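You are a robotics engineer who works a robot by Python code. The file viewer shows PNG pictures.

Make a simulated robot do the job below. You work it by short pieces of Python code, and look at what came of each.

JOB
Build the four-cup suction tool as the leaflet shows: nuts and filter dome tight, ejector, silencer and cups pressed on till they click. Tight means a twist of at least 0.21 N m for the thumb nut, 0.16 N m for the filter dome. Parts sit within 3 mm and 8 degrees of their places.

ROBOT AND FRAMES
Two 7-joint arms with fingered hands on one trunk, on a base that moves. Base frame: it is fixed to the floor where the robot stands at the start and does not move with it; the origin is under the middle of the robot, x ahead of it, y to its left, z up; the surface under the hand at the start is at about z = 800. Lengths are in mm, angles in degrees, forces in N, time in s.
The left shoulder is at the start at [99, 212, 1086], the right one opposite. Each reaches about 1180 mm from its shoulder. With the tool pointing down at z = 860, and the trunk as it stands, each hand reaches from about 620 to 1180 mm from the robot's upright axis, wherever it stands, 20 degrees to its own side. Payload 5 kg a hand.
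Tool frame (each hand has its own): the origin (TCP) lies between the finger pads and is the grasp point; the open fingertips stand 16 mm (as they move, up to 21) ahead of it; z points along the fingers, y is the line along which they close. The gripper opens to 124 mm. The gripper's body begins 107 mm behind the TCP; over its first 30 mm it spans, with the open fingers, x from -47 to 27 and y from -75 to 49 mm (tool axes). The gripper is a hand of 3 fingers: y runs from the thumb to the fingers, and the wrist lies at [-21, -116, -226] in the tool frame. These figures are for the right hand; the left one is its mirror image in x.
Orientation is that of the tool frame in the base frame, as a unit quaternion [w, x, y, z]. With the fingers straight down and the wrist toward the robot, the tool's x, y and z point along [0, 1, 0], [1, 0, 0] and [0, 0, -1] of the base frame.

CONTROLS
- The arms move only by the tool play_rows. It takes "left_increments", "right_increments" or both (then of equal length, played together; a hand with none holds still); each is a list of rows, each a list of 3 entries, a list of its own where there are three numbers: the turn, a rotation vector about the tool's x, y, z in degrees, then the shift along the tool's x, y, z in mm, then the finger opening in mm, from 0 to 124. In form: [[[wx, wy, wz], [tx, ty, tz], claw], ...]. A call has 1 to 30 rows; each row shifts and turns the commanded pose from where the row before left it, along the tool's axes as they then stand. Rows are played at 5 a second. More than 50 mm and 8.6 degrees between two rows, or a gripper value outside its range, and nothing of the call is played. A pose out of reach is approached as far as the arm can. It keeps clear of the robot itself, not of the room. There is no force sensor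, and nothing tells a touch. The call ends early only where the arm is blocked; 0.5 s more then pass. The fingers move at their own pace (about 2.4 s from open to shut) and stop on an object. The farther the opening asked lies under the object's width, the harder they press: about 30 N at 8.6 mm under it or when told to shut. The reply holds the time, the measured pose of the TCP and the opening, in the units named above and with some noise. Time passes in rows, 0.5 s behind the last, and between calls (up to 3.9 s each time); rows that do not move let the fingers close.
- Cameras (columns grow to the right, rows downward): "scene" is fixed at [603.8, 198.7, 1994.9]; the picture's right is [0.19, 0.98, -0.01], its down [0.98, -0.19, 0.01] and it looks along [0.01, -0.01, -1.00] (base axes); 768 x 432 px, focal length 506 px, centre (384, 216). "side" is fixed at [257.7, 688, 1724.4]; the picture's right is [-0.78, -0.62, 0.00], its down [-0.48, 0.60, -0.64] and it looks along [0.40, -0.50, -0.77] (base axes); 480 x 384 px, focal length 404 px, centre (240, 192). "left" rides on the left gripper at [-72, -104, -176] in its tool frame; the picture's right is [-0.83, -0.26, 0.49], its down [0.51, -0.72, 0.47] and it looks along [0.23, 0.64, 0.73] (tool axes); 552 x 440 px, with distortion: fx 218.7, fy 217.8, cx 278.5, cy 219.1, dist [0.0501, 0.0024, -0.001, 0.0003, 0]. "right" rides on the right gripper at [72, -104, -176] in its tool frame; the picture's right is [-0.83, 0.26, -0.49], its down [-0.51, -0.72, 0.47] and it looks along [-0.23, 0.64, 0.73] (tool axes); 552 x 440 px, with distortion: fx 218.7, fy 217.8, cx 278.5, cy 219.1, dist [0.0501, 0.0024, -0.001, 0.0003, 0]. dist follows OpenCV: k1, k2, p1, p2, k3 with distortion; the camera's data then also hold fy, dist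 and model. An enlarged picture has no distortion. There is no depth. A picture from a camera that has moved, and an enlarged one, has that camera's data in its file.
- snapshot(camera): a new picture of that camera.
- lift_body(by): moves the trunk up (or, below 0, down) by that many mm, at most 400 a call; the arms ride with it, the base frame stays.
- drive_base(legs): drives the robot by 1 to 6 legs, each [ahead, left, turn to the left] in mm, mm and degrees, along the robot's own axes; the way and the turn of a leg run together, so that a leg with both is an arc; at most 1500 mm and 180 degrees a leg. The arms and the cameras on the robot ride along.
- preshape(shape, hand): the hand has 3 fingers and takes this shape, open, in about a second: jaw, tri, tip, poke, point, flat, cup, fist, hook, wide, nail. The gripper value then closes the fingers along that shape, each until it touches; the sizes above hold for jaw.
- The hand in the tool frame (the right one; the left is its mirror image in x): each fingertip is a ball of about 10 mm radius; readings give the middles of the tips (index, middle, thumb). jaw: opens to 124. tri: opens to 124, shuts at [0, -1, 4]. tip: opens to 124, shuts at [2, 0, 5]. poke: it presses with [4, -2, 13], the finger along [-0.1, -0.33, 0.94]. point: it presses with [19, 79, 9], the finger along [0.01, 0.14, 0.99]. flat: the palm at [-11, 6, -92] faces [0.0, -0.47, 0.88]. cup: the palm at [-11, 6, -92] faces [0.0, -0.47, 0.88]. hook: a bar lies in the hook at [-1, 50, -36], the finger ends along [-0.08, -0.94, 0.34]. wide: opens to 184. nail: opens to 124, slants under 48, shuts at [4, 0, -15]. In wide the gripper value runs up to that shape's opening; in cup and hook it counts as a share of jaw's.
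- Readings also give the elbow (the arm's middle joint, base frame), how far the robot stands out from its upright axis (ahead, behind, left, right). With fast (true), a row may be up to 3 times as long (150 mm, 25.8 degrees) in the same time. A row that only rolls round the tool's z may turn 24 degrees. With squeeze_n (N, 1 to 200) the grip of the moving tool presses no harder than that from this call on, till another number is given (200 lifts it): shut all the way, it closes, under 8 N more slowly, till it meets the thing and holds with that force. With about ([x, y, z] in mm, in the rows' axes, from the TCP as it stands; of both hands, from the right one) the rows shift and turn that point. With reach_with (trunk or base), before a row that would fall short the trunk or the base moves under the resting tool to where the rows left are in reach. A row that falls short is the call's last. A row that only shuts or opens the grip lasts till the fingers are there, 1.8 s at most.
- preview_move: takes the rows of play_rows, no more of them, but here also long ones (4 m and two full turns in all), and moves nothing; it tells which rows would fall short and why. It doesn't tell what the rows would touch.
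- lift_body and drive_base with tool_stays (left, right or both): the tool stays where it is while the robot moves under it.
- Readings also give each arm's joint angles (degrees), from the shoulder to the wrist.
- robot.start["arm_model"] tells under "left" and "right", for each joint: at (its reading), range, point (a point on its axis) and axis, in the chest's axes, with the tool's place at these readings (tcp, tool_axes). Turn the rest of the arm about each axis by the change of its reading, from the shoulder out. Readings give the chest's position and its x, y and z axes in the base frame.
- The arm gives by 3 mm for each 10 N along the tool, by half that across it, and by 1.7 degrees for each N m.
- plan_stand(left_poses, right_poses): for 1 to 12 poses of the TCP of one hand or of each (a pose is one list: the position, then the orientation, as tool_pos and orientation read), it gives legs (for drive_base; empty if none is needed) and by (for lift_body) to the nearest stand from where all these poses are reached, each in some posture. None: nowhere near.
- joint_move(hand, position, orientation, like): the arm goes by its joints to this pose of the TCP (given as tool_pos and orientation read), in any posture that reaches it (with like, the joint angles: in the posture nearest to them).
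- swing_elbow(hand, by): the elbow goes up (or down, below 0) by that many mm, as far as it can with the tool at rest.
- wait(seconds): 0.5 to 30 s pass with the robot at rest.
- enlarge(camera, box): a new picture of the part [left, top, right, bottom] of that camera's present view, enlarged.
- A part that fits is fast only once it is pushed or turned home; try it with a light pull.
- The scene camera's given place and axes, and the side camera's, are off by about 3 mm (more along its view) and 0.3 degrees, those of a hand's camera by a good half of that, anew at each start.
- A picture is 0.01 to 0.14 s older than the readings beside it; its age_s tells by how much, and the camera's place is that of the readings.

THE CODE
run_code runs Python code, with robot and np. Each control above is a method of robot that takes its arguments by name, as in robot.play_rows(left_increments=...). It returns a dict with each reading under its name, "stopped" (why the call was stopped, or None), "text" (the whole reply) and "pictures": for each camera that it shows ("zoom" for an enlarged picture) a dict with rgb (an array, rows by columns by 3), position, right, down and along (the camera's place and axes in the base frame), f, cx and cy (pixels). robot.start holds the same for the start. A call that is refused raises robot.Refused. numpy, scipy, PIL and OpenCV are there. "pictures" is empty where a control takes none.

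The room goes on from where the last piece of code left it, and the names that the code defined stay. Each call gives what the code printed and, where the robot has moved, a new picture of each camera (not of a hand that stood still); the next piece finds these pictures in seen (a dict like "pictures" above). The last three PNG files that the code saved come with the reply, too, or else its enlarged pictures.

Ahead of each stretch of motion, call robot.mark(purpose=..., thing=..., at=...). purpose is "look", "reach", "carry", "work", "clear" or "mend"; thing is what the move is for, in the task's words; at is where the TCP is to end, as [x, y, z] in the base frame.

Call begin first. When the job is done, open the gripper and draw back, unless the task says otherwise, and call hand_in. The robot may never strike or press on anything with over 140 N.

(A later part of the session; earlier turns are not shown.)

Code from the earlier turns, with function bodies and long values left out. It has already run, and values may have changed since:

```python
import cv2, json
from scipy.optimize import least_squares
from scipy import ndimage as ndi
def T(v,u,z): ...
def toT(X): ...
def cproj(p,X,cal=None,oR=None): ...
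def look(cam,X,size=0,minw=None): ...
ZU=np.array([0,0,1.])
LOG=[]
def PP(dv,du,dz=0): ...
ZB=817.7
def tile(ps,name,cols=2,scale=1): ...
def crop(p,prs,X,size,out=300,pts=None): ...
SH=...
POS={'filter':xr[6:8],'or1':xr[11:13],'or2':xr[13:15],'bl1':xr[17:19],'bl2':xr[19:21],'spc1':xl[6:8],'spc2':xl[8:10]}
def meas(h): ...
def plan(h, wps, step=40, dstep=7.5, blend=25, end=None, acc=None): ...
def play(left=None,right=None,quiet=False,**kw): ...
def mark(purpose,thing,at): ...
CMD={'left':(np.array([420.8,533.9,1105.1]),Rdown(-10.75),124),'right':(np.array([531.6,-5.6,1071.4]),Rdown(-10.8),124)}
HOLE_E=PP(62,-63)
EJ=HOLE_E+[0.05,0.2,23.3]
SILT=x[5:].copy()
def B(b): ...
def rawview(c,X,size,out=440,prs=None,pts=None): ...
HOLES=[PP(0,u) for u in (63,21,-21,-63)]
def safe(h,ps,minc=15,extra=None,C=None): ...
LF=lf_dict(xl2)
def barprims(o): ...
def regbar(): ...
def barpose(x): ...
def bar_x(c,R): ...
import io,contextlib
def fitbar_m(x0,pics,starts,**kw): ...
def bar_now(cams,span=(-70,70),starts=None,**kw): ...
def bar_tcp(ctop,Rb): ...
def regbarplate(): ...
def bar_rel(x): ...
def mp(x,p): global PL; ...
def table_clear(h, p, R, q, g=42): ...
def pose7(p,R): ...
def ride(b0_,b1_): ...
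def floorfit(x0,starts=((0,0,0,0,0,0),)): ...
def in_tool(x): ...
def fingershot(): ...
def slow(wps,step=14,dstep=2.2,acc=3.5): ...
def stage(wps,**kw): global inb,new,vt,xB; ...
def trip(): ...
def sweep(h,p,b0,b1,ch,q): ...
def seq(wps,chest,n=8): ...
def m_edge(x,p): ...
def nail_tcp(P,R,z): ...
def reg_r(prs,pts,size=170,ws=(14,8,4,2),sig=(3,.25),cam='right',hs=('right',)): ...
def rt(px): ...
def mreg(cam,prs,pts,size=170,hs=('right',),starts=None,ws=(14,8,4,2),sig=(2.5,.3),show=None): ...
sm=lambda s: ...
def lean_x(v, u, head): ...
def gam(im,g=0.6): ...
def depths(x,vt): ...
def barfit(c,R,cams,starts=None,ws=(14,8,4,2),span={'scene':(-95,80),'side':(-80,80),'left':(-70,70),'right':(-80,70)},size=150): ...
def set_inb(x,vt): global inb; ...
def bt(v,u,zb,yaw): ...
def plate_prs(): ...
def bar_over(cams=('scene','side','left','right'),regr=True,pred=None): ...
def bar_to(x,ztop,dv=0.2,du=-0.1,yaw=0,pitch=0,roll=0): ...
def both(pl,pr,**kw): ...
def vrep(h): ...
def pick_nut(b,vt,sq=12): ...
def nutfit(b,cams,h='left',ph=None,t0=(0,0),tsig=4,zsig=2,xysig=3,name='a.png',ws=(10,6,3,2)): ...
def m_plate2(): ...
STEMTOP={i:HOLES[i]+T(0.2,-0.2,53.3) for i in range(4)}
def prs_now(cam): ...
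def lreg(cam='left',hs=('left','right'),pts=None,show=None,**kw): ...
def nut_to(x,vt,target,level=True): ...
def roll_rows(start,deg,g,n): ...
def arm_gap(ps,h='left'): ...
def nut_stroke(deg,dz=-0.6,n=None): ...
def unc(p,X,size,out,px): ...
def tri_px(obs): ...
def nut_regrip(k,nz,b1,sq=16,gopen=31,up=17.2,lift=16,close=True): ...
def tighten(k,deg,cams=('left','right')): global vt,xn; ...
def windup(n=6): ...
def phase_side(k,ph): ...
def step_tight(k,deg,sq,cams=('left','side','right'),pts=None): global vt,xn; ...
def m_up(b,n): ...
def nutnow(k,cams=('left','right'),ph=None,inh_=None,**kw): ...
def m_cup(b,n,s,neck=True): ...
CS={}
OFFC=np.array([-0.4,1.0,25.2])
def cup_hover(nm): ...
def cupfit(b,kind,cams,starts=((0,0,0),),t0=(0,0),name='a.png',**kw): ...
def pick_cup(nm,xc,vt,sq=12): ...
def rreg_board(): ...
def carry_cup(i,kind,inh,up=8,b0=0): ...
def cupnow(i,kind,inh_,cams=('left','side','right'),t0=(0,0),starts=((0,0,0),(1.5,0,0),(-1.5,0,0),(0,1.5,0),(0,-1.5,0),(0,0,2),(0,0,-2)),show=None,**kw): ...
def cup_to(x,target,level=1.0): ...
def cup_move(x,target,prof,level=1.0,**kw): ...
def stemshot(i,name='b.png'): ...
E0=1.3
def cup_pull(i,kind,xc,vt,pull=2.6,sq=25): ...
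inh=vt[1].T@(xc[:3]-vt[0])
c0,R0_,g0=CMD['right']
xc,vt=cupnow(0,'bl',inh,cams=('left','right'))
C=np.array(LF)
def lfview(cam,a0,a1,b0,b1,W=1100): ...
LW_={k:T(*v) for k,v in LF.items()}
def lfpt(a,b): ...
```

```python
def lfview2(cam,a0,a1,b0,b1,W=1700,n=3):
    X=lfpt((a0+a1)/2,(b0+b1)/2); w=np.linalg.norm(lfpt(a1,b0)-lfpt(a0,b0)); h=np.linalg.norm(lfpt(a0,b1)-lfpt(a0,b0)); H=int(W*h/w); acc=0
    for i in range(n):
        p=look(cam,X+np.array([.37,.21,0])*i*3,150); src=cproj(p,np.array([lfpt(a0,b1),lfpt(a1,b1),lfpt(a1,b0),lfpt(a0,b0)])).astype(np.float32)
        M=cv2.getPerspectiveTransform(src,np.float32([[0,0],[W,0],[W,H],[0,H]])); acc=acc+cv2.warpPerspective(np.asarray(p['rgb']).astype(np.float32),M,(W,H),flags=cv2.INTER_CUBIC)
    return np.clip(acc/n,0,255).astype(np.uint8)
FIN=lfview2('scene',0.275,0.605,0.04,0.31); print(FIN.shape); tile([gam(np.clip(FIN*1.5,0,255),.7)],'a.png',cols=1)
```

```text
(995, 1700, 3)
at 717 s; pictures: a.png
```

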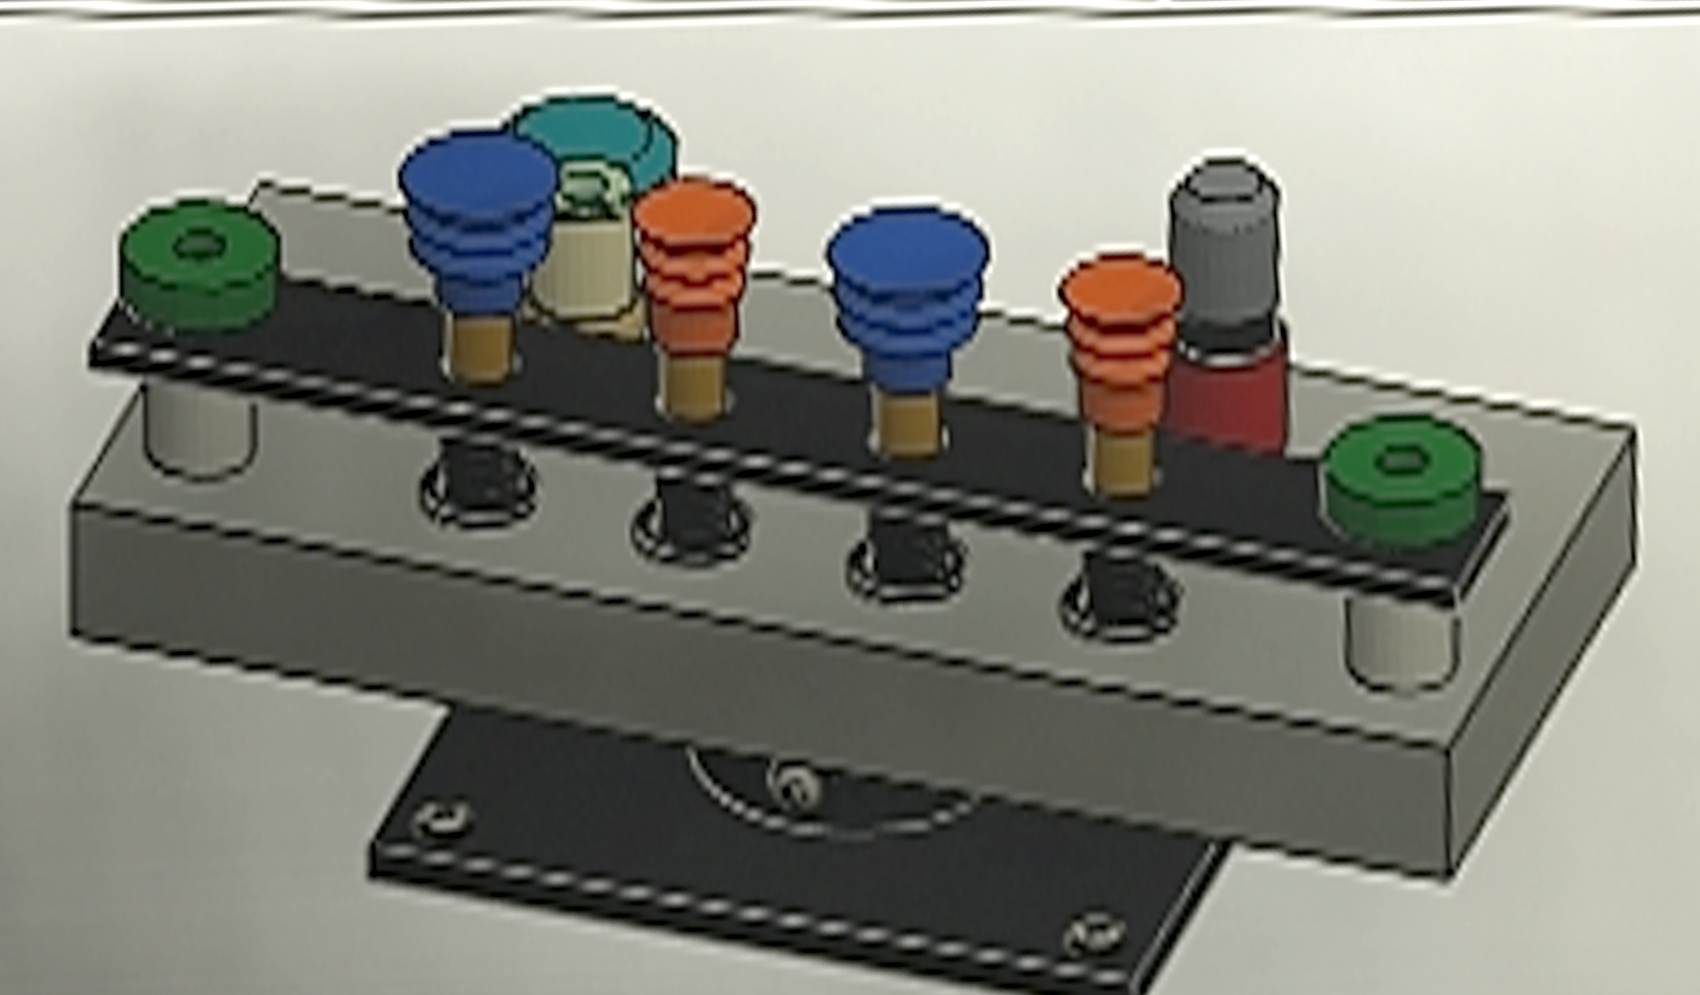

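```python
inh=vt[1].T@(xc[:3]-vt[0]); mark('mend','blue cup',CMD['right'][0]-[0,0,5])
p1_,R1_=cup_to(xc,np.r_[STEMTOP[0][:2],870+55.0],0.7); c0,R0_,g0=CMD['right']; p2_=np.r_[p1_[:2],p1_[2]-7.2]
play(right=[(np.r_[c0[:2],c0[2]+2],R0_,g0),(p1_,R1_,g0),(p1_+[0,0,.6],R1_,g0)]+[(p1_+(p2_-p1_)*s,R1_,g0) for s in (.1,.3,.52,.74,.9,1)],squeeze_n=32)
xc,vt=cupnow(0,'bl',inh,cams=('left','right'),starts=((0,0,0),(0,0,1.5),(0,0,-1.5)))
CURVE=[(CMD['right'][0][2]-870,vt[0][2]-870,xc[2]-870)]
for k in range(4):
    c0,R0_,g0=CMD['right']; play(right=[(c0-[0,0,s],R0_,g0) for s in (.7,1.4)],quiet=True)
    with contextlib.redirect_stdout(io.StringIO()): xc,vt=cupnow(0,'bl',vt[1].T@(xc[:3]-vt[0]),cams=('left','right'),starts=((0,0,0),(0,0,1.),(0,0,-1.)))
    CURVE.append((CMD['right'][0][2]-870,vt[0][2]-870,xc[2]-870))
print(np.array(CURVE)); print(np.array([c[1]-c[0] for c in CURVE]),toT(xc[:3]-STEMTOP[0])[:2],xc[3:5])
```

```text
right t718.7 pos [592.7 353.1 941.8] yaw -10.6 err [1.79 0.03 1.59] [ 0.03 -0.01  0.07] w 15.1 tips [[12.7, 15.9, 5.0], [-13.6, 16.6, 5.4], [1.3, -20.4, 2.8]] q [140, -5, -92, 95, 69, -90, 101]
   left scores [433, 433] adj [ 0.44 -2.27  0.72  0.03 -0.02 -0.01]
   right scores [482, 482, 482, 482] adj [-0.14  0.24  0.15  0.01  0.02 -0.03]
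  right vt-cmd [ 1.33 -0.73  2.01] rot [ 0.09 -0.1   0.14]
  scores [125, 125, 124]
  cup-stem [0.24 0.09] z 47.25 tilt [-0.29  1.11] in tool [-0.89 -0.16 24.98] [ 0.04 -0.02 -1.  ]
[[70.21 72.22 47.25]
 [68.81 71.91 46.86]
 [67.41 70.54 46.16]
 [66.01 70.56 46.  ]
 [64.61 70.49 45.93]]
[2.01 3.1  3.13 4.55 5.88] [0.29 0.78] [-0.35  0.73]
at 721 s; pictures: scene, right, side, a.png
```

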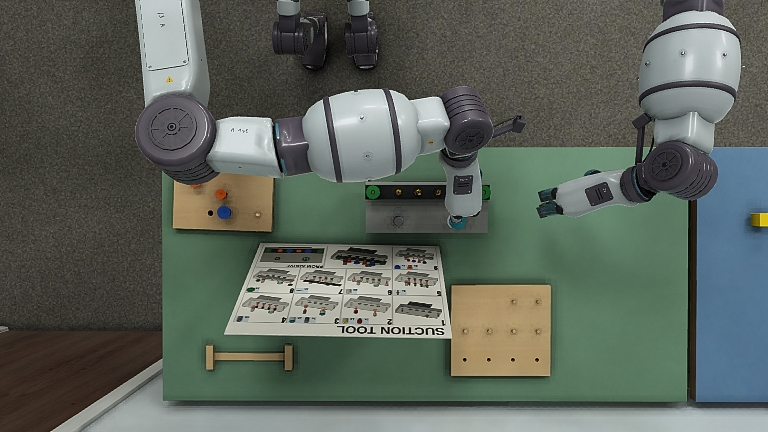

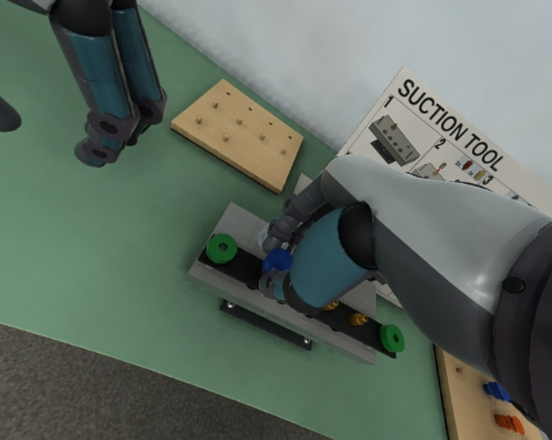

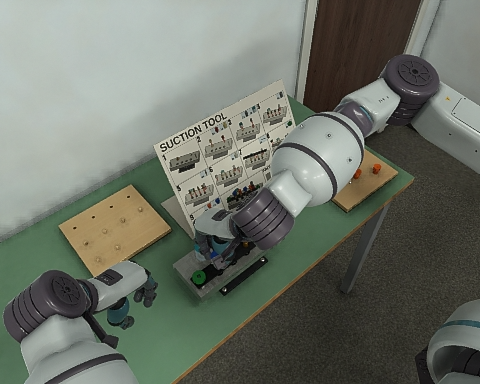

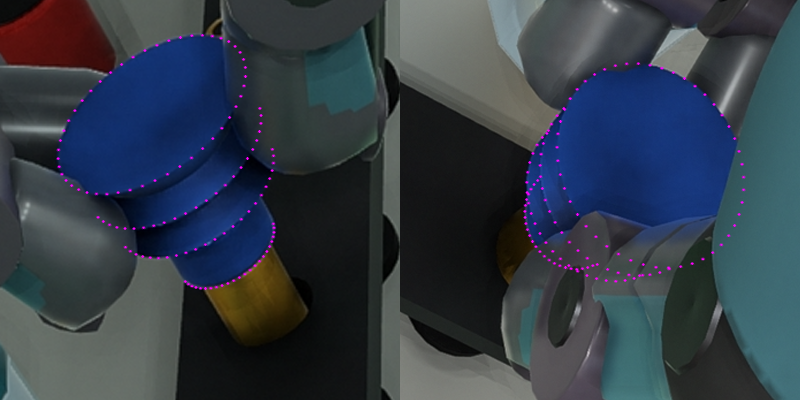

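```python
for i,l in enumerate(LOG[:75]):
    if 'right_tool_pos' in l:
        t=toT(np.array(l['right_tool_pos'])-PP(62,-63))
        if np.hypot(*t[:2])<15: print(i,l['time'],l['right_shape'],l['right_width'],t,np.array(l['right_fingertips'])[:,2])
print(SH['ej'],SH['sil'],EJ if 'EJ' in globals() else None,SILT,toT(HOLE_E-PP(0,0)))
X=PP(62,-63,30); tile([gam(rawview(c,X,80,560),.7) for c in ('left','side')]+[gam(np.clip(FIN[130:480,1050:1400]*1.5,0,255),.7)],'a.png',cols=3)
```

```text
5 13.1 tri 14.9 [-3.28 -1.62 47.2 ] [3.6 4.8 3.4]
6 14.0 tri 14.9 [-1.08  0.22 35.2 ] [3.6 4.8 3.4]
7 15.3 tri 14.7 [-1.38 -0.35 23.3 ] [4.7 4.8 3. ]
8 15.9 tri 14.6 [-0.93 -0.06 18.5 ] [5.1 4.8 3. ]
9 16.7 tri 13.5 [-0.16  0.19 19.6 ] [4.4 3.9 3. ]
10 17.6 tri 20.6 [-0.54  0.02 19.6 ] [4.7 4.3 3.7]
52 134.3 tri 10.8 [ 0.93  1.92 61.2 ] [4.  3.5 2.6]
53 135.6 tri 10.8 [-2.16 -3.24 56.  ] [4.  3.5 2.6]
54 136.9 tri 10.1 [-2.36 -2.16 47.4 ] [3.5 3.9 2.6]
55 137.7 tri 10.1 [-1.91 -1.87 48.9 ] [3.5 3.9 2.6]
56 138.3 tri 12.6 [-1.67 -1.52 49.2 ] [4.7 4.4 2.8]
[11.15 23.29  4.9  29.94  4.94] [ 9.95 29.    8.08 32.45  8.51] [628.27 217.28 893.3 ] [33.78  6.93] [ 62. -63.   0.]
at 721 s; pictures: a.png
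```

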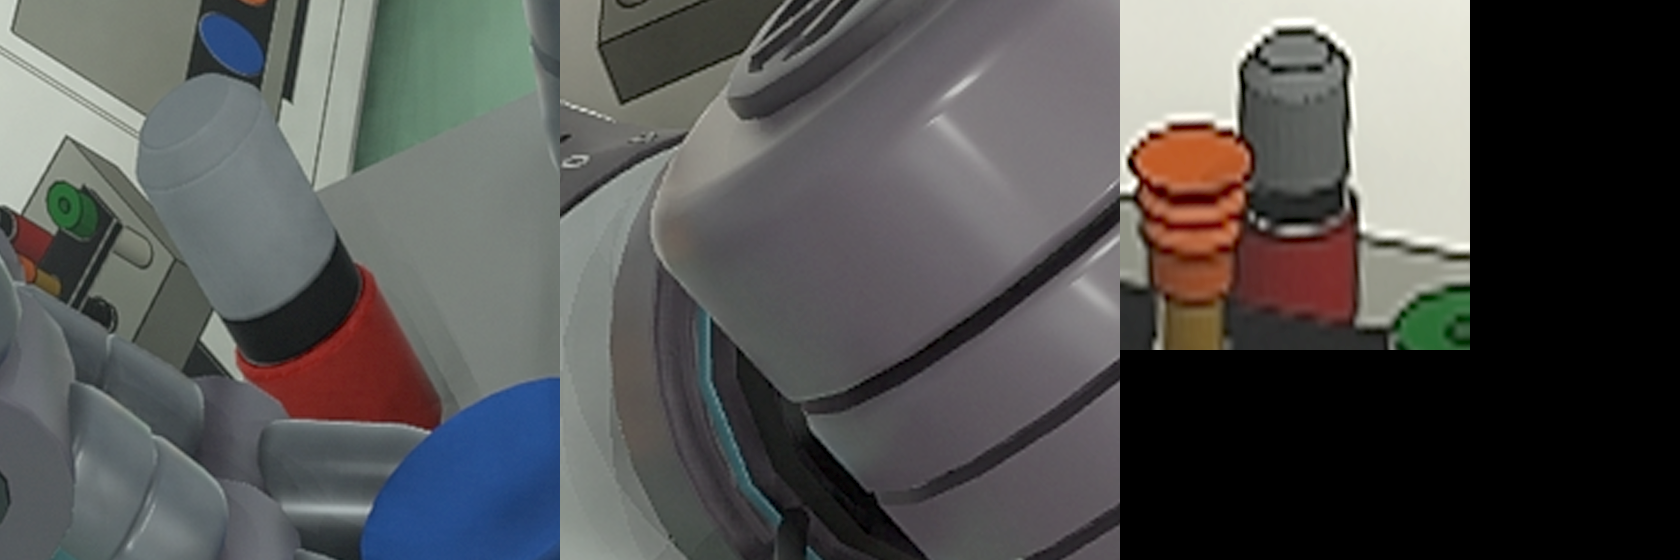

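```python
G=cv2.GaussianBlur(FIN.astype(np.float32).max(2),(0,0),2.0)
def aff(x,P): P=np.atleast_2d(P); return np.c_[x[0]+P@x[2:5],x[1]+P@x[5:8]]
x0_=np.array([0,0,1.637,-5.09,0,-2.845,-0.907,-4.44]); x0_[:2]=np.array([75,503])-aff(x0_,[-25,135,0])[0]
def circ(v,u,z,r,a0=0,a1=360,n=60): t=np.radians(np.linspace(a0,a1,n)); return np.c_[v+r*np.cos(t),u+r*np.sin(t),np.full(n,z)]
def seg(a,b,n=60): return np.linspace(a,b,n)
def darkline(Pts,x,w=9):
    uv=aff(x,Pts); t=np.gradient(uv,axis=0); t/=np.linalg.norm(t,axis=1)[:,None]; nn=np.c_[t[:,1],-t[:,0]]; s=np.arange(-w,w+.1,.5)
    val=np.array([ndi.map_coordinates(G,[uv[:,1]+nn[:,1]*k,uv[:,0]+nn[:,0]*k],order=1) for k in s]); k=val.argmin(0); ok=(k>1)&(k<len(s)-2)
    return uv+nn*s[k][:,None],nn,ok
def fit_lf(curves,x,free):
    for it in range(4):
        obs=[darkline(c(x),x[:8]) for c in curves]
        def res(y):
            xx=x.copy(); xx[free]=y; return np.concatenate([((aff(xx[:8],c(xx))-e)*nn).sum(1)[ok] for c,(e,nn,ok) in zip(curves,obs)])
        r=least_squares(res,x[free],loss='soft_l1',f_scale=1.); x=x.copy(); x[free]=r.x
    return x,np.median(np.abs(r.fun))
# plate outline, then each round top with its own height and radius
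pl_=[lambda x:seg([-25,130,0],[-25,-130,0]),lambda x:seg([88,-85,0],[88,-130,0]),lambda x:seg([88,132,0],[88,112,0]),lambda x:seg([88,20,0],[88,-42,0],30)[:8],lambda x:seg([-20,-135,0],[84,-135,0]),lambda x:seg([-22,135,0],[5,135,0])]
xa,m=fit_lf(pl_,np.r_[x0_,0,0,0,0],[0,1,2,3,5,6]); print(xa[:8],m)
sx=np.hypot(xa[2],xa[3]); st_=np.hypot(xa[5],xa[6])/sx; print('scale',sx,'vertical (isotropic)',sx*np.sqrt(1-st_**2))
xa[7]=-sx*np.sqrt(1-st_**2); im=gam(np.clip(FIN*1.5,0,255),.7).copy(); out={}
for nm,(v,u,z,r) in dict(nutL=(0,118.06,45.6,14.7),nutR=(0,-118.06,45.6,14.7),c0=(0,63,72.2,15),c1=(0,21,72.2,11.5),c2=(0,-21,72.2,15),c3=(0,-63,72.2,11.5),sil=(62,-63,57.3,6.9)).items():
    xx,m=fit_lf([lambda x:circ(v,u+x[10],x[8],x[9])],np.r_[xa[:8],z,r,0,0],[8,9,10]); out[nm]=xx[8]; print(nm,xx[8:11],round(m,2))
    for q in aff(xa,circ(v,u+xx[10],xx[8],xx[9])): cv2.circle(im,(int(q[0]),int(q[1])),1,(255,0,255),-1)
ims=[]
for i in (2,3):
    pics=[look(c,HOLES[i]+[0,0,45],36) for c in ('left','side')]; b=STEMTOP[i]-[0,0,53.5]
    ims+=[gam(crop(p,[('c',b+[0,0,44],ZU,5.89,'front'),('c',b+[0,0,45.4],ZU,3.81,'front')],b+[0,0,45],24,400),.7) for p in pics]
tile([im[60:560]],'a.png',cols=1); tile(ims,'b.png',cols=4)
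```

```text
[802.01 556.75   1.65  -5.09   0.    -2.83  -0.91  -4.44] 0.5216370018206193
scale 5.3558109024055325 vertical (isotropic) 4.458071148539463
nutL [45.12 14.55  0.05] 1.42
nutR [45.28 14.56  0.19] 0.98
c0 [72.14 15.02 -0.04] 1.02
c1 [72.37 11.73  0.72] 0.96
c2 [72.06 14.78  0.18] 0.91
c3 [72.23 11.63 -0.13] 1.1
sil [57.57  6.75  0.12] 0.97
at 721 s; pictures: a.png, b.png
```

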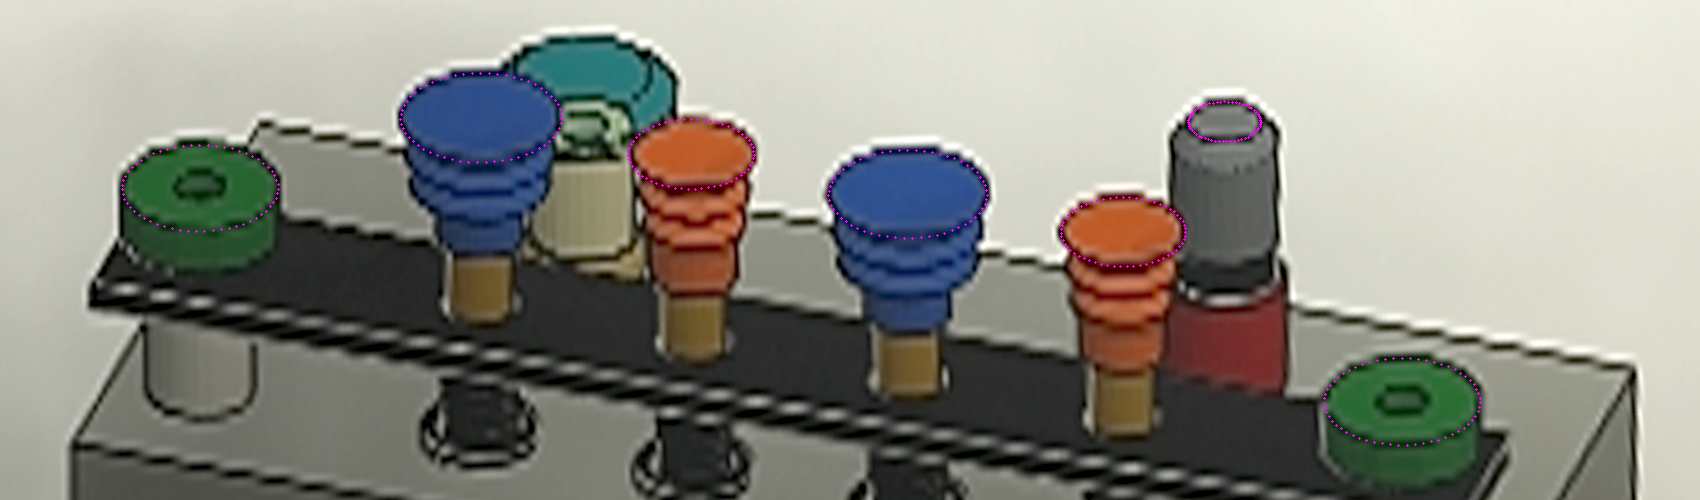

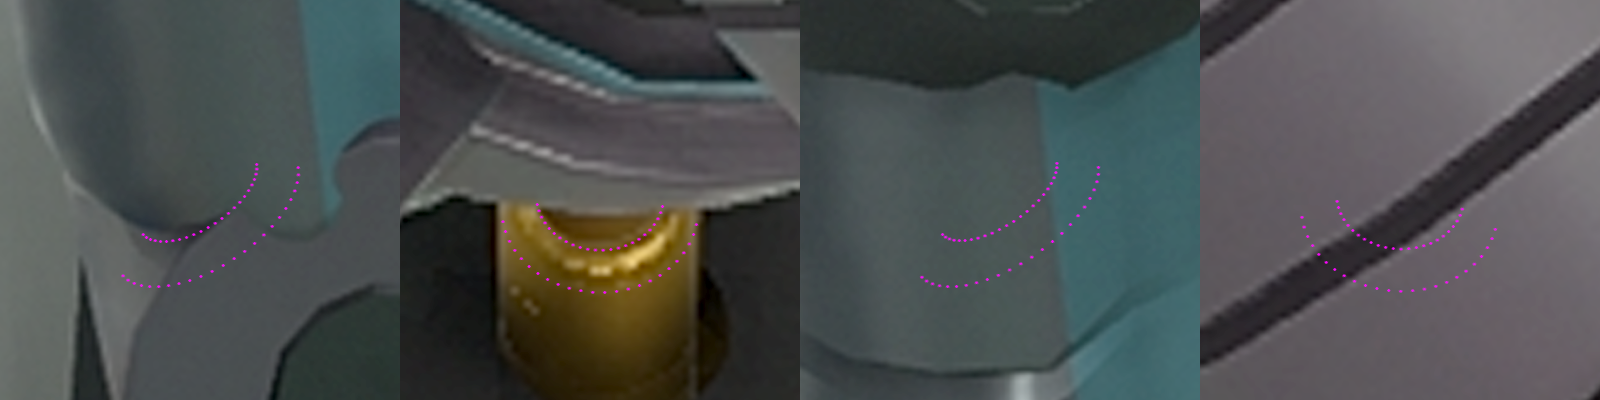

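```python
E0=2.3
c0,R0_,g0=CMD['right']; inh=vt[1].T@(xc[:3]-vt[0])
mark('work','blue cup',c0-[0,0,6])
play(right=[(c0-[0,0,d],R0_,g0) for d in (1.5,3.2,4.8,5.8,6.0)],squeeze_n=45)
xc,vt=cupnow(0,'bl',inh,cams=('left','right')); print('force ~',((vt[0]-CMD['right'][0])[2]-E0)/.3, 'meas-cmd',meas('right')[0]-CMD['right'][0]); stemshot(0)
```

```text
right t722.1 pos [593.2 353.  939.8] yaw -10.5 err [ 2.29 -0.07 11.19] [ 0.32 -0.36  0.14] w 15.3 tips [[12.7, 15.9, 5.0], [-13.2, 16.4, 3.8], [1.3, -20.4, 2.8]] q [140, -5, -93, 95, 68, -90, 102]
   left scores [441, 441] adj [ 0.05 -1.29  0.51 -0.01  0.02 -0.03]
   right scores [491, 491, 490, 489] adj [-0.89 -0.03  1.    0.07  0.04 -0.14]
  right vt-cmd [ 1.12 -0.2  11.53] rot [ 0.28 -0.42  0.19]
  scores [122, 122, 122, 122, 122, 121, 121]
  cup-stem [0.31 0.6 ] z 45.72 tilt [-0.27  0.66] in tool [-1.   -0.02 24.41] [ 0.04 -0.02 -1.  ]
force ~ 30.756473003385583 meas-cmd [ 2.29 -0.07 11.19]
at 722 s; pictures: scene, side, a.png, b.png
```

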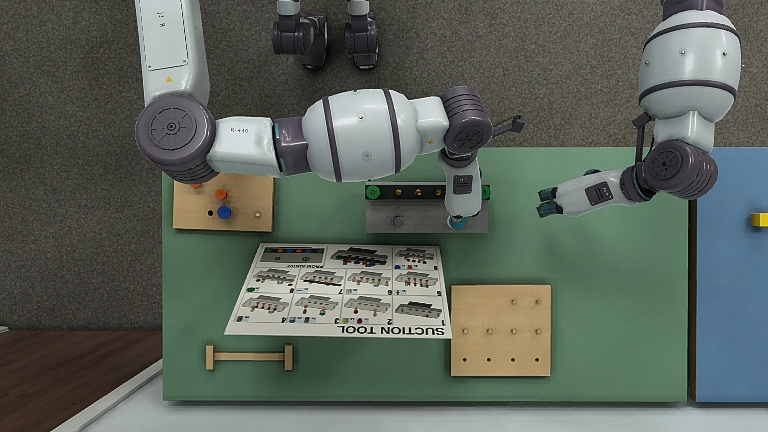

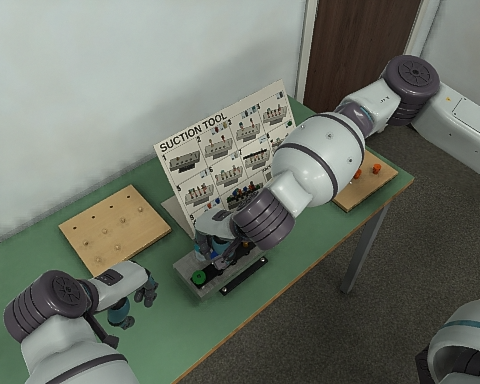

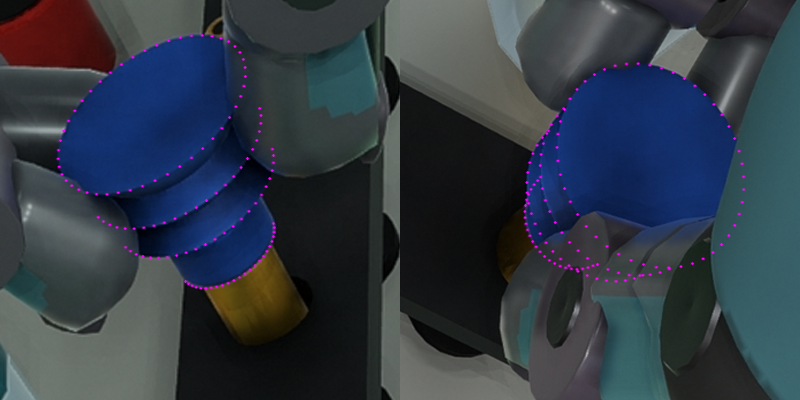

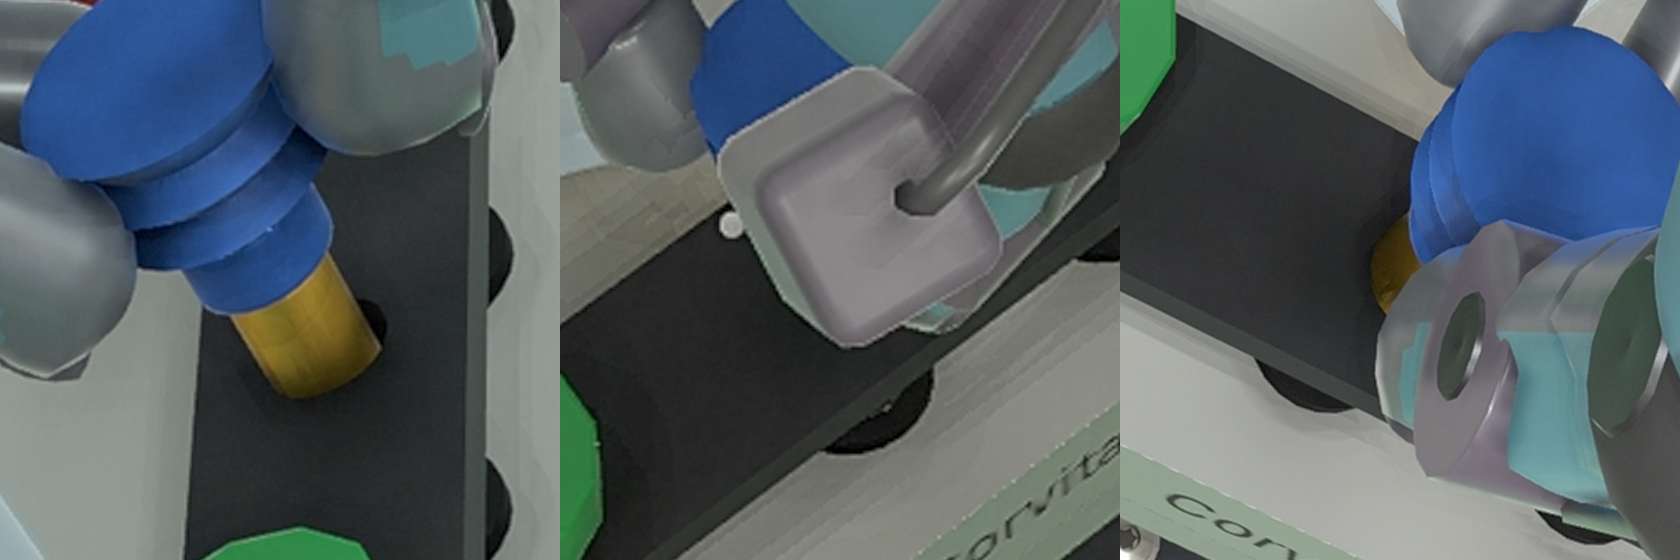

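```python
c0,R0_,g0=CMD['right']; inh=vt[1].T@(xc[:3]-vt[0])
play(right=[(c0-[0,0,d],R0_,g0) for d in (2,4,5.5,6.0)],squeeze_n=60)
xc,vt=cupnow(0,'bl',inh,cams=('left','right')); print('force ~',((vt[0]-CMD['right'][0])[2]-E0)/.3, 'meas-cmd',meas('right')[0]-CMD['right'][0]); stemshot(0)
```

```text
right t723.0 pos [592.3 353.6 938.7] yaw -10.6 err [ 1.39  0.53 16.09] [ 0.38 -0.61  0.05] w 15.8 tips [[13.2, 14.8, 5.1], [-13.2, 16.4, 3.8], [1.3, -20.4, 2.8]] q [139, -5, -93, 95, 68, -90, 102]
   left scores [434, 433] adj [ 0.06 -1.89  0.83  0.03 -0.01  0.01]
   right scores [437, 437, 436, 435] adj [-0.32  0.12  0.11  0.07 -0.01  0.  ]
  right vt-cmd [ 0.78 -0.33 16.33] rot [ 0.38 -0.62  0.1 ]
  scores [128, 128, 128, 128, 127, 127, 127]
  cup-stem [-0.12  0.66] z 45.73 tilt [-0.23  0.12] in tool [-0.82 -0.22 23.21] [ 0.04 -0.03 -1.  ]
force ~ 46.75648624893203 meas-cmd [ 1.39  0.53 16.09]
at 723 s; pictures: scene, side, a.png, b.png
```

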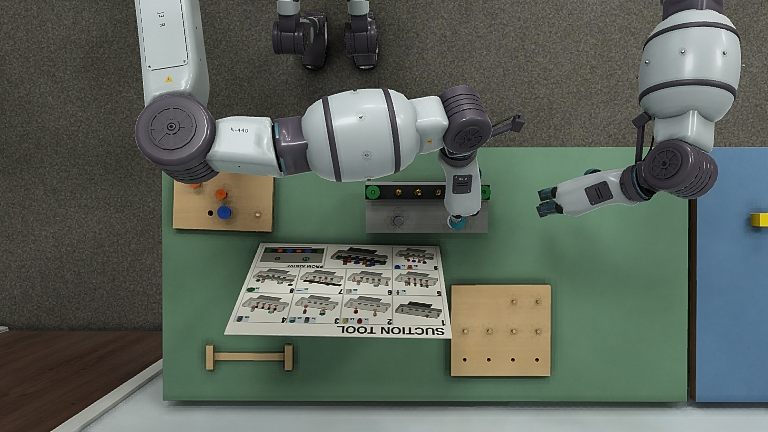

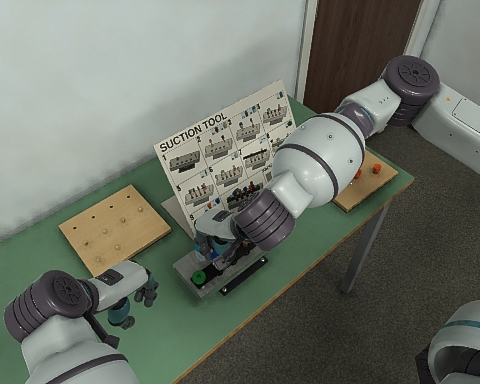

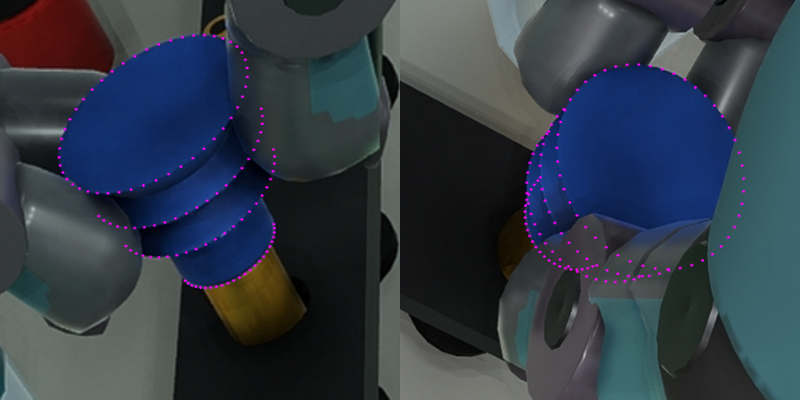

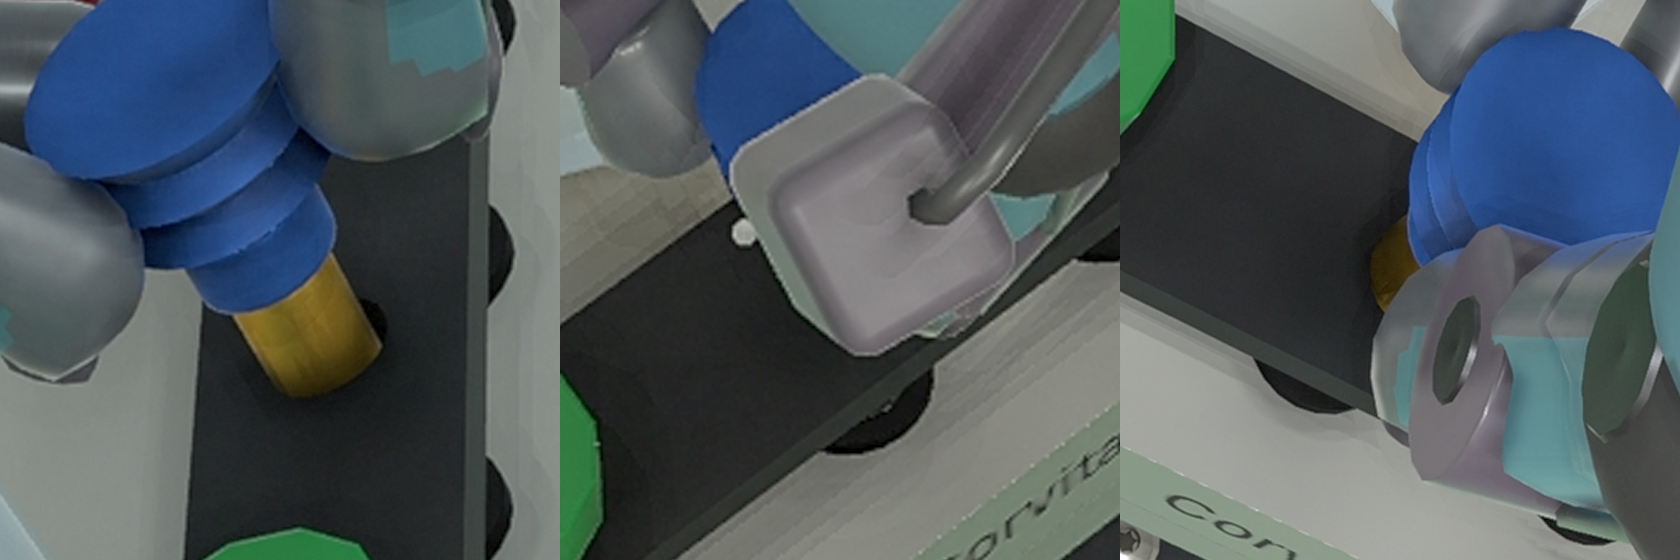

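```python
c0,R0_,g0=CMD['right']; inh=vt[1].T@(xc[:3]-vt[0])
dz=(vt[0]-c0)[2]-E0+1.0
play(right=[(c0+[0,0,dz*s],R0_,g0) for s in (.15,.38,.6,.76,.88,.96,1,1)],squeeze_n=20)
xc,vt=cupnow(0,'bl',inh,cams=('left','right')); print('force ~',((vt[0]-CMD['right'][0])[2]-E0)/.3, 'meas-cmd',meas('right')[0]-CMD['right'][0]); stemshot(0)
```

```text
right t724.8 pos [594.4 354.2 939.7] yaw -10.7 err [3.49 1.13 2.06] [-0.08 -0.24 -0.01] w 16.7 tips [[13.4, 16.1, 4.7], [-13.2, 16.4, 3.8], [0.6, -22.3, 2.9]] q [139, -6, -92, 95, 68, -90, 101]
   left scores [436, 436] adj [ 0.33 -0.46  0.18 -0.06  0.01  0.02]
   right scores [454, 453, 452, 451] adj [-1.26  0.69  0.71  0.07  0.11 -0.08]
  right vt-cmd [1.53 0.31 2.46] rot [-0.12 -0.19  0.14]
  scores [133, 133, 132, 132, 132, 132, 132]
  cup-stem [0.29 1.14] z 46.37 tilt [-0.66  1.02] in tool [-0.76 -0.4  23.75] [ 0.04 -0.02 -1.  ]
force ~ 0.5495761800972717 meas-cmd [3.49 1.13 2.06]
at 725 s; pictures: scene, side, a.png, b.png
```

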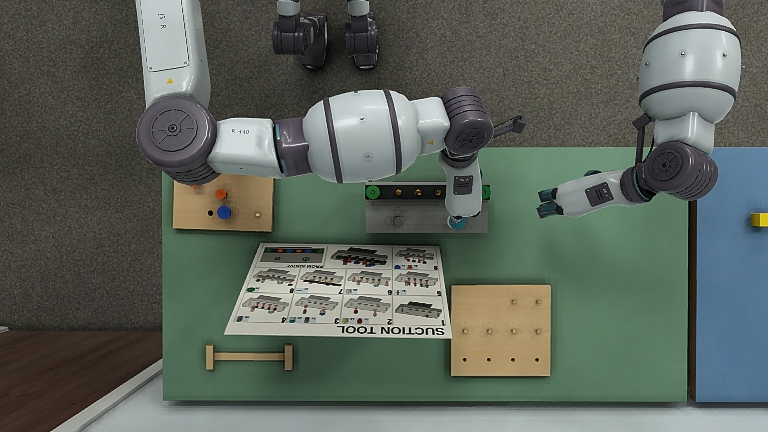

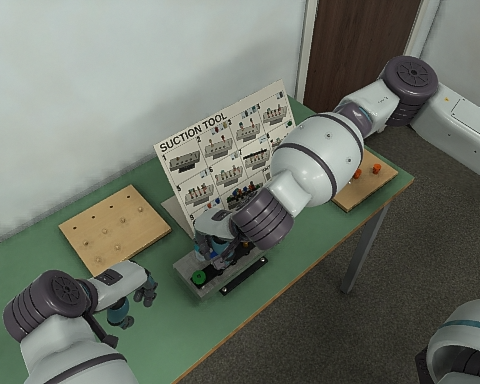

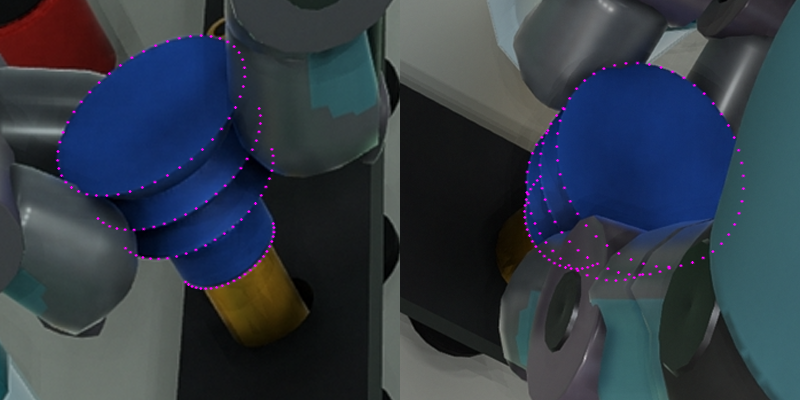

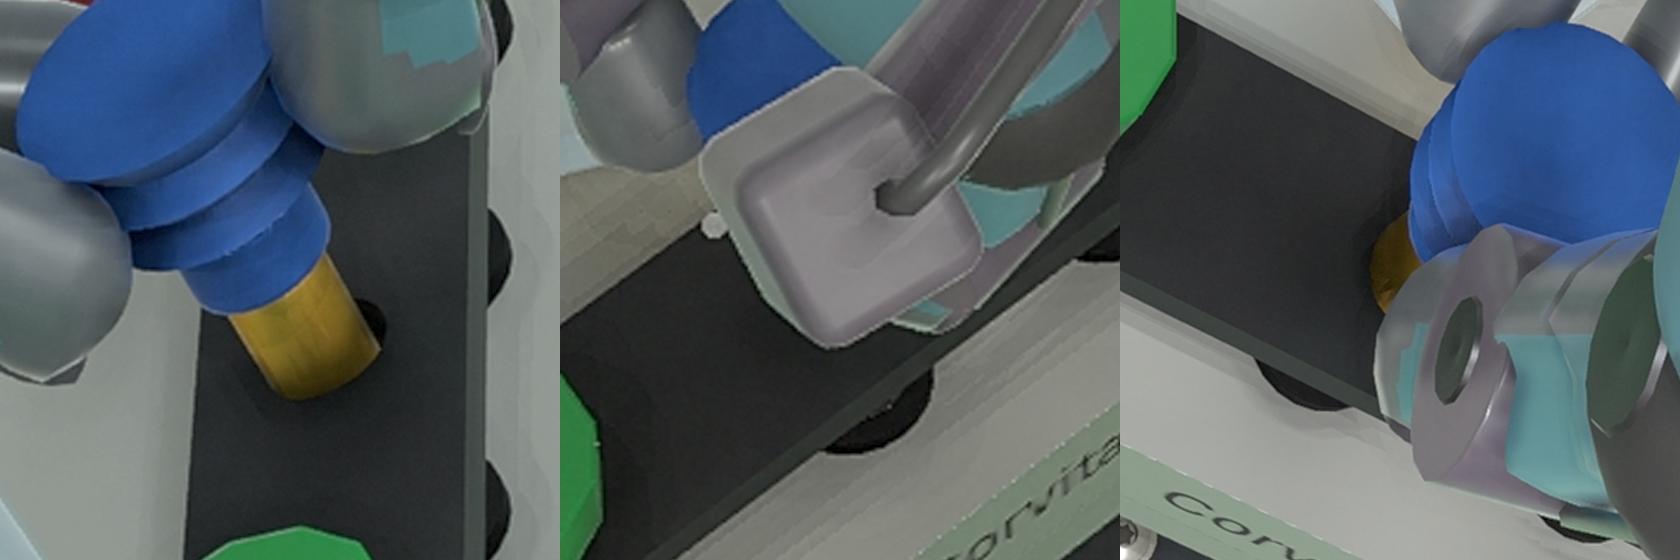

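```python
c0,R0_,g0=CMD['right']; inh=vt[1].T@(xc[:3]-vt[0])
play(right=[(c0+[0,0,d],R0_,g0) for d in (.6,1.1,1.1)],squeeze_n=20)
xc,vt=cupnow(0,'bl',inh,cams=('left','right')); print('force ~',((vt[0]-CMD['right'][0])[2]-E0)/.3, 'meas-cmd',meas('right')[0]-CMD['right'][0]); stemshot(0)
```

```text
right t725.5 pos [594.4 354.1 940.1] yaw -10.5 err [3.49 1.03 1.36] [-0.08 -0.25  0.15] w 16.3 tips [[13.4, 16.1, 4.7], [-13.2, 16.4, 3.8], [0.6, -22.3, 2.9]] q [139, -5, -92, 95, 68, -90, 101]
   left scores [437, 437] adj [ 0.49 -0.47  0.28 -0.05  0.    0.03]
   right scores [455, 454, 454, 451] adj [-1.19  0.68  0.6   0.06  0.09 -0.08]
  right vt-cmd [1.49 0.22 1.87] rot [-0.12 -0.17  0.18]
  scores [132, 132, 132, 132, 132, 131, 131]
  cup-stem [0.35 0.99] z 46.55 tilt [-0.63  1.07] in tool [-0.82 -0.29 24.07] [ 0.04 -0.02 -1.  ]
force ~ -1.4205867819280225 meas-cmd [3.49 1.03 1.36]
at 726 s; pictures: scene, side, a.png, b.png
```

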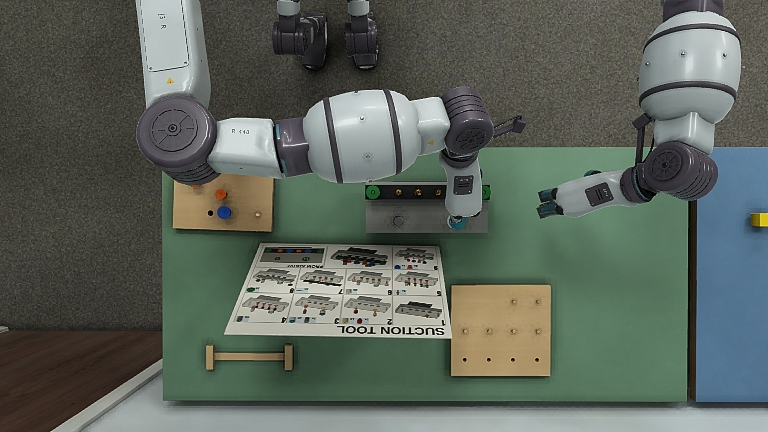

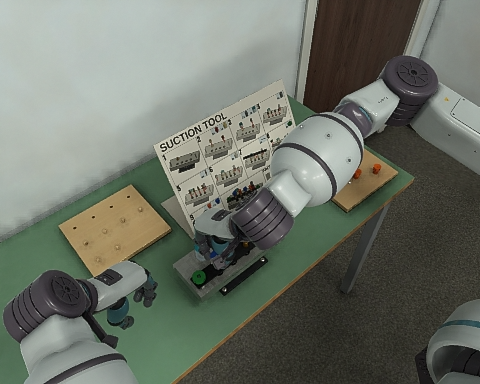

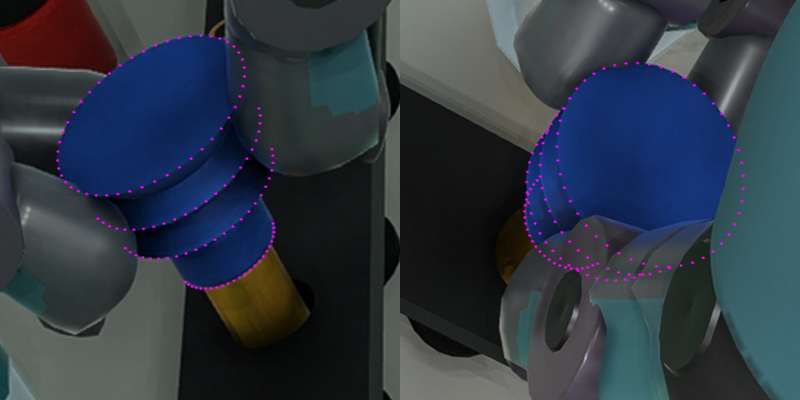

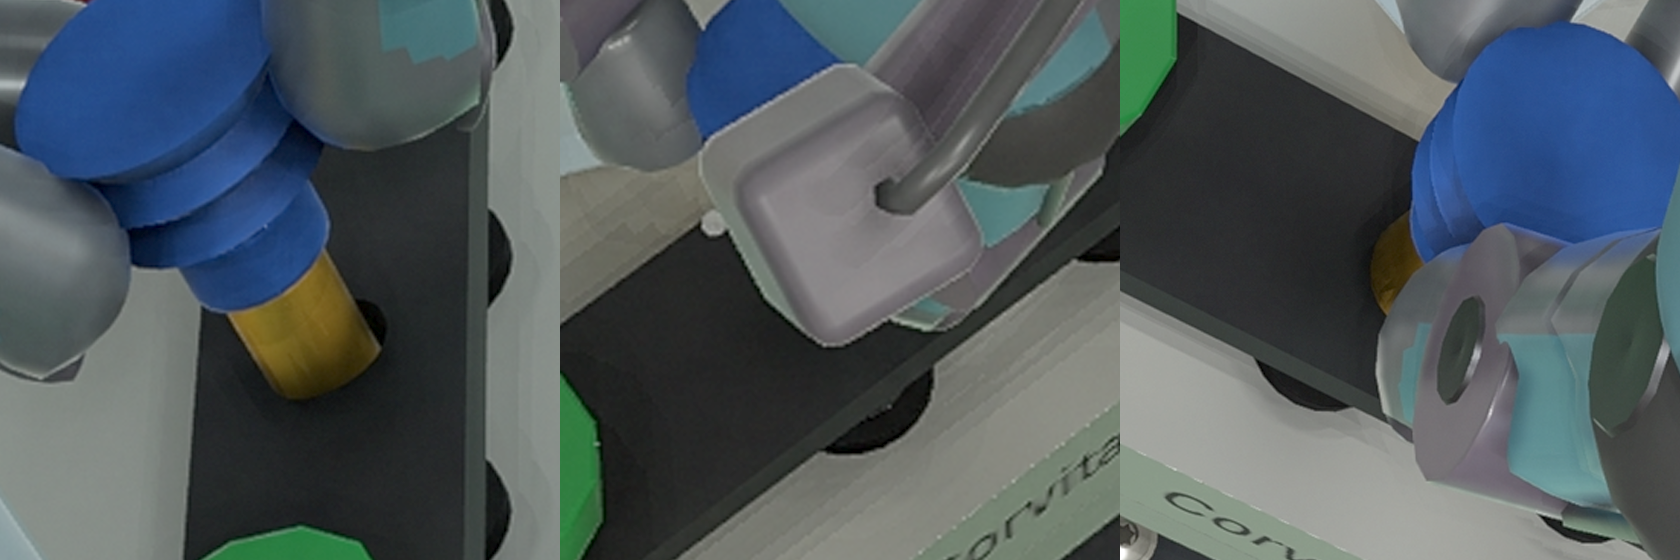

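```python
print(CS, POS['or1'], toT(np.r_[POS['or1'],ZB]))
c0,R0_,g0=CMD['right']
Rs=B(0); goal=np.r_[POS['or1'],ZB]-Rs@OFFC+[0,0,24]; gt=toT(goal); ct=toT(c0)
p1=c0+[-.5,-.3,-2.2]
pre=[(c0+[-.3,-.2,-1.3],R0_,0.),(p1,R0_,0.),(p1,R0_,36.)]
sv=CMD['right']; CMD['right']=(p1,R0_,36.)
ps=plan('right',[(p1+[0,0,20],None,None,8),(T(ct[0],ct[1]-40,972),Rs,None),(T(ct[0]-5,170,965),Rs,None),(T(gt[0],gt[1]+25,915),Rs,None),(goal,Rs,36,10)],step=40,blend=30,end=4)
CMD['right']=sv
print([np.round(toT(p[0])).astype(int).tolist() for p in ps]); safe('right',pre+ps)
```

```text
{'or': array([11.43, 19.09, 10.33, 12.12,  9.41,  7.77]), 'bl': array([14.92, 19.12, 13.87, 11.93, 12.78,  7.84])} [ 456.98 -222.93] [ 490.43 -134.21  817.7 ]
[[515, 456, 944], [515, 456, 952], [515, 449, 959], [515, 422, 969], [514, 384, 971], [514, 345, 970], [513, 307, 969], [512, 269, 968], [511, 230, 967], [510, 192, 966], [509, 154, 962], [506, 116, 955], [503, 78, 949], [500, 40, 942], [498, 3, 935], [495, -35, 928], [492, -73, 921], [490, -100, 914], [490, -110, 907], [489, -116, 900], [489, -121, 892], [489, -125, 883], [489, -130, 875], [489, -134, 867]]
  n 27 clear (np.float64(126.2), 2, 4) | every row is in reach right fingertips at the last pose, as now bent (base frame): [[475.0, -213.0, 862.0], [4
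at 726 s; pictures: scene, side
```

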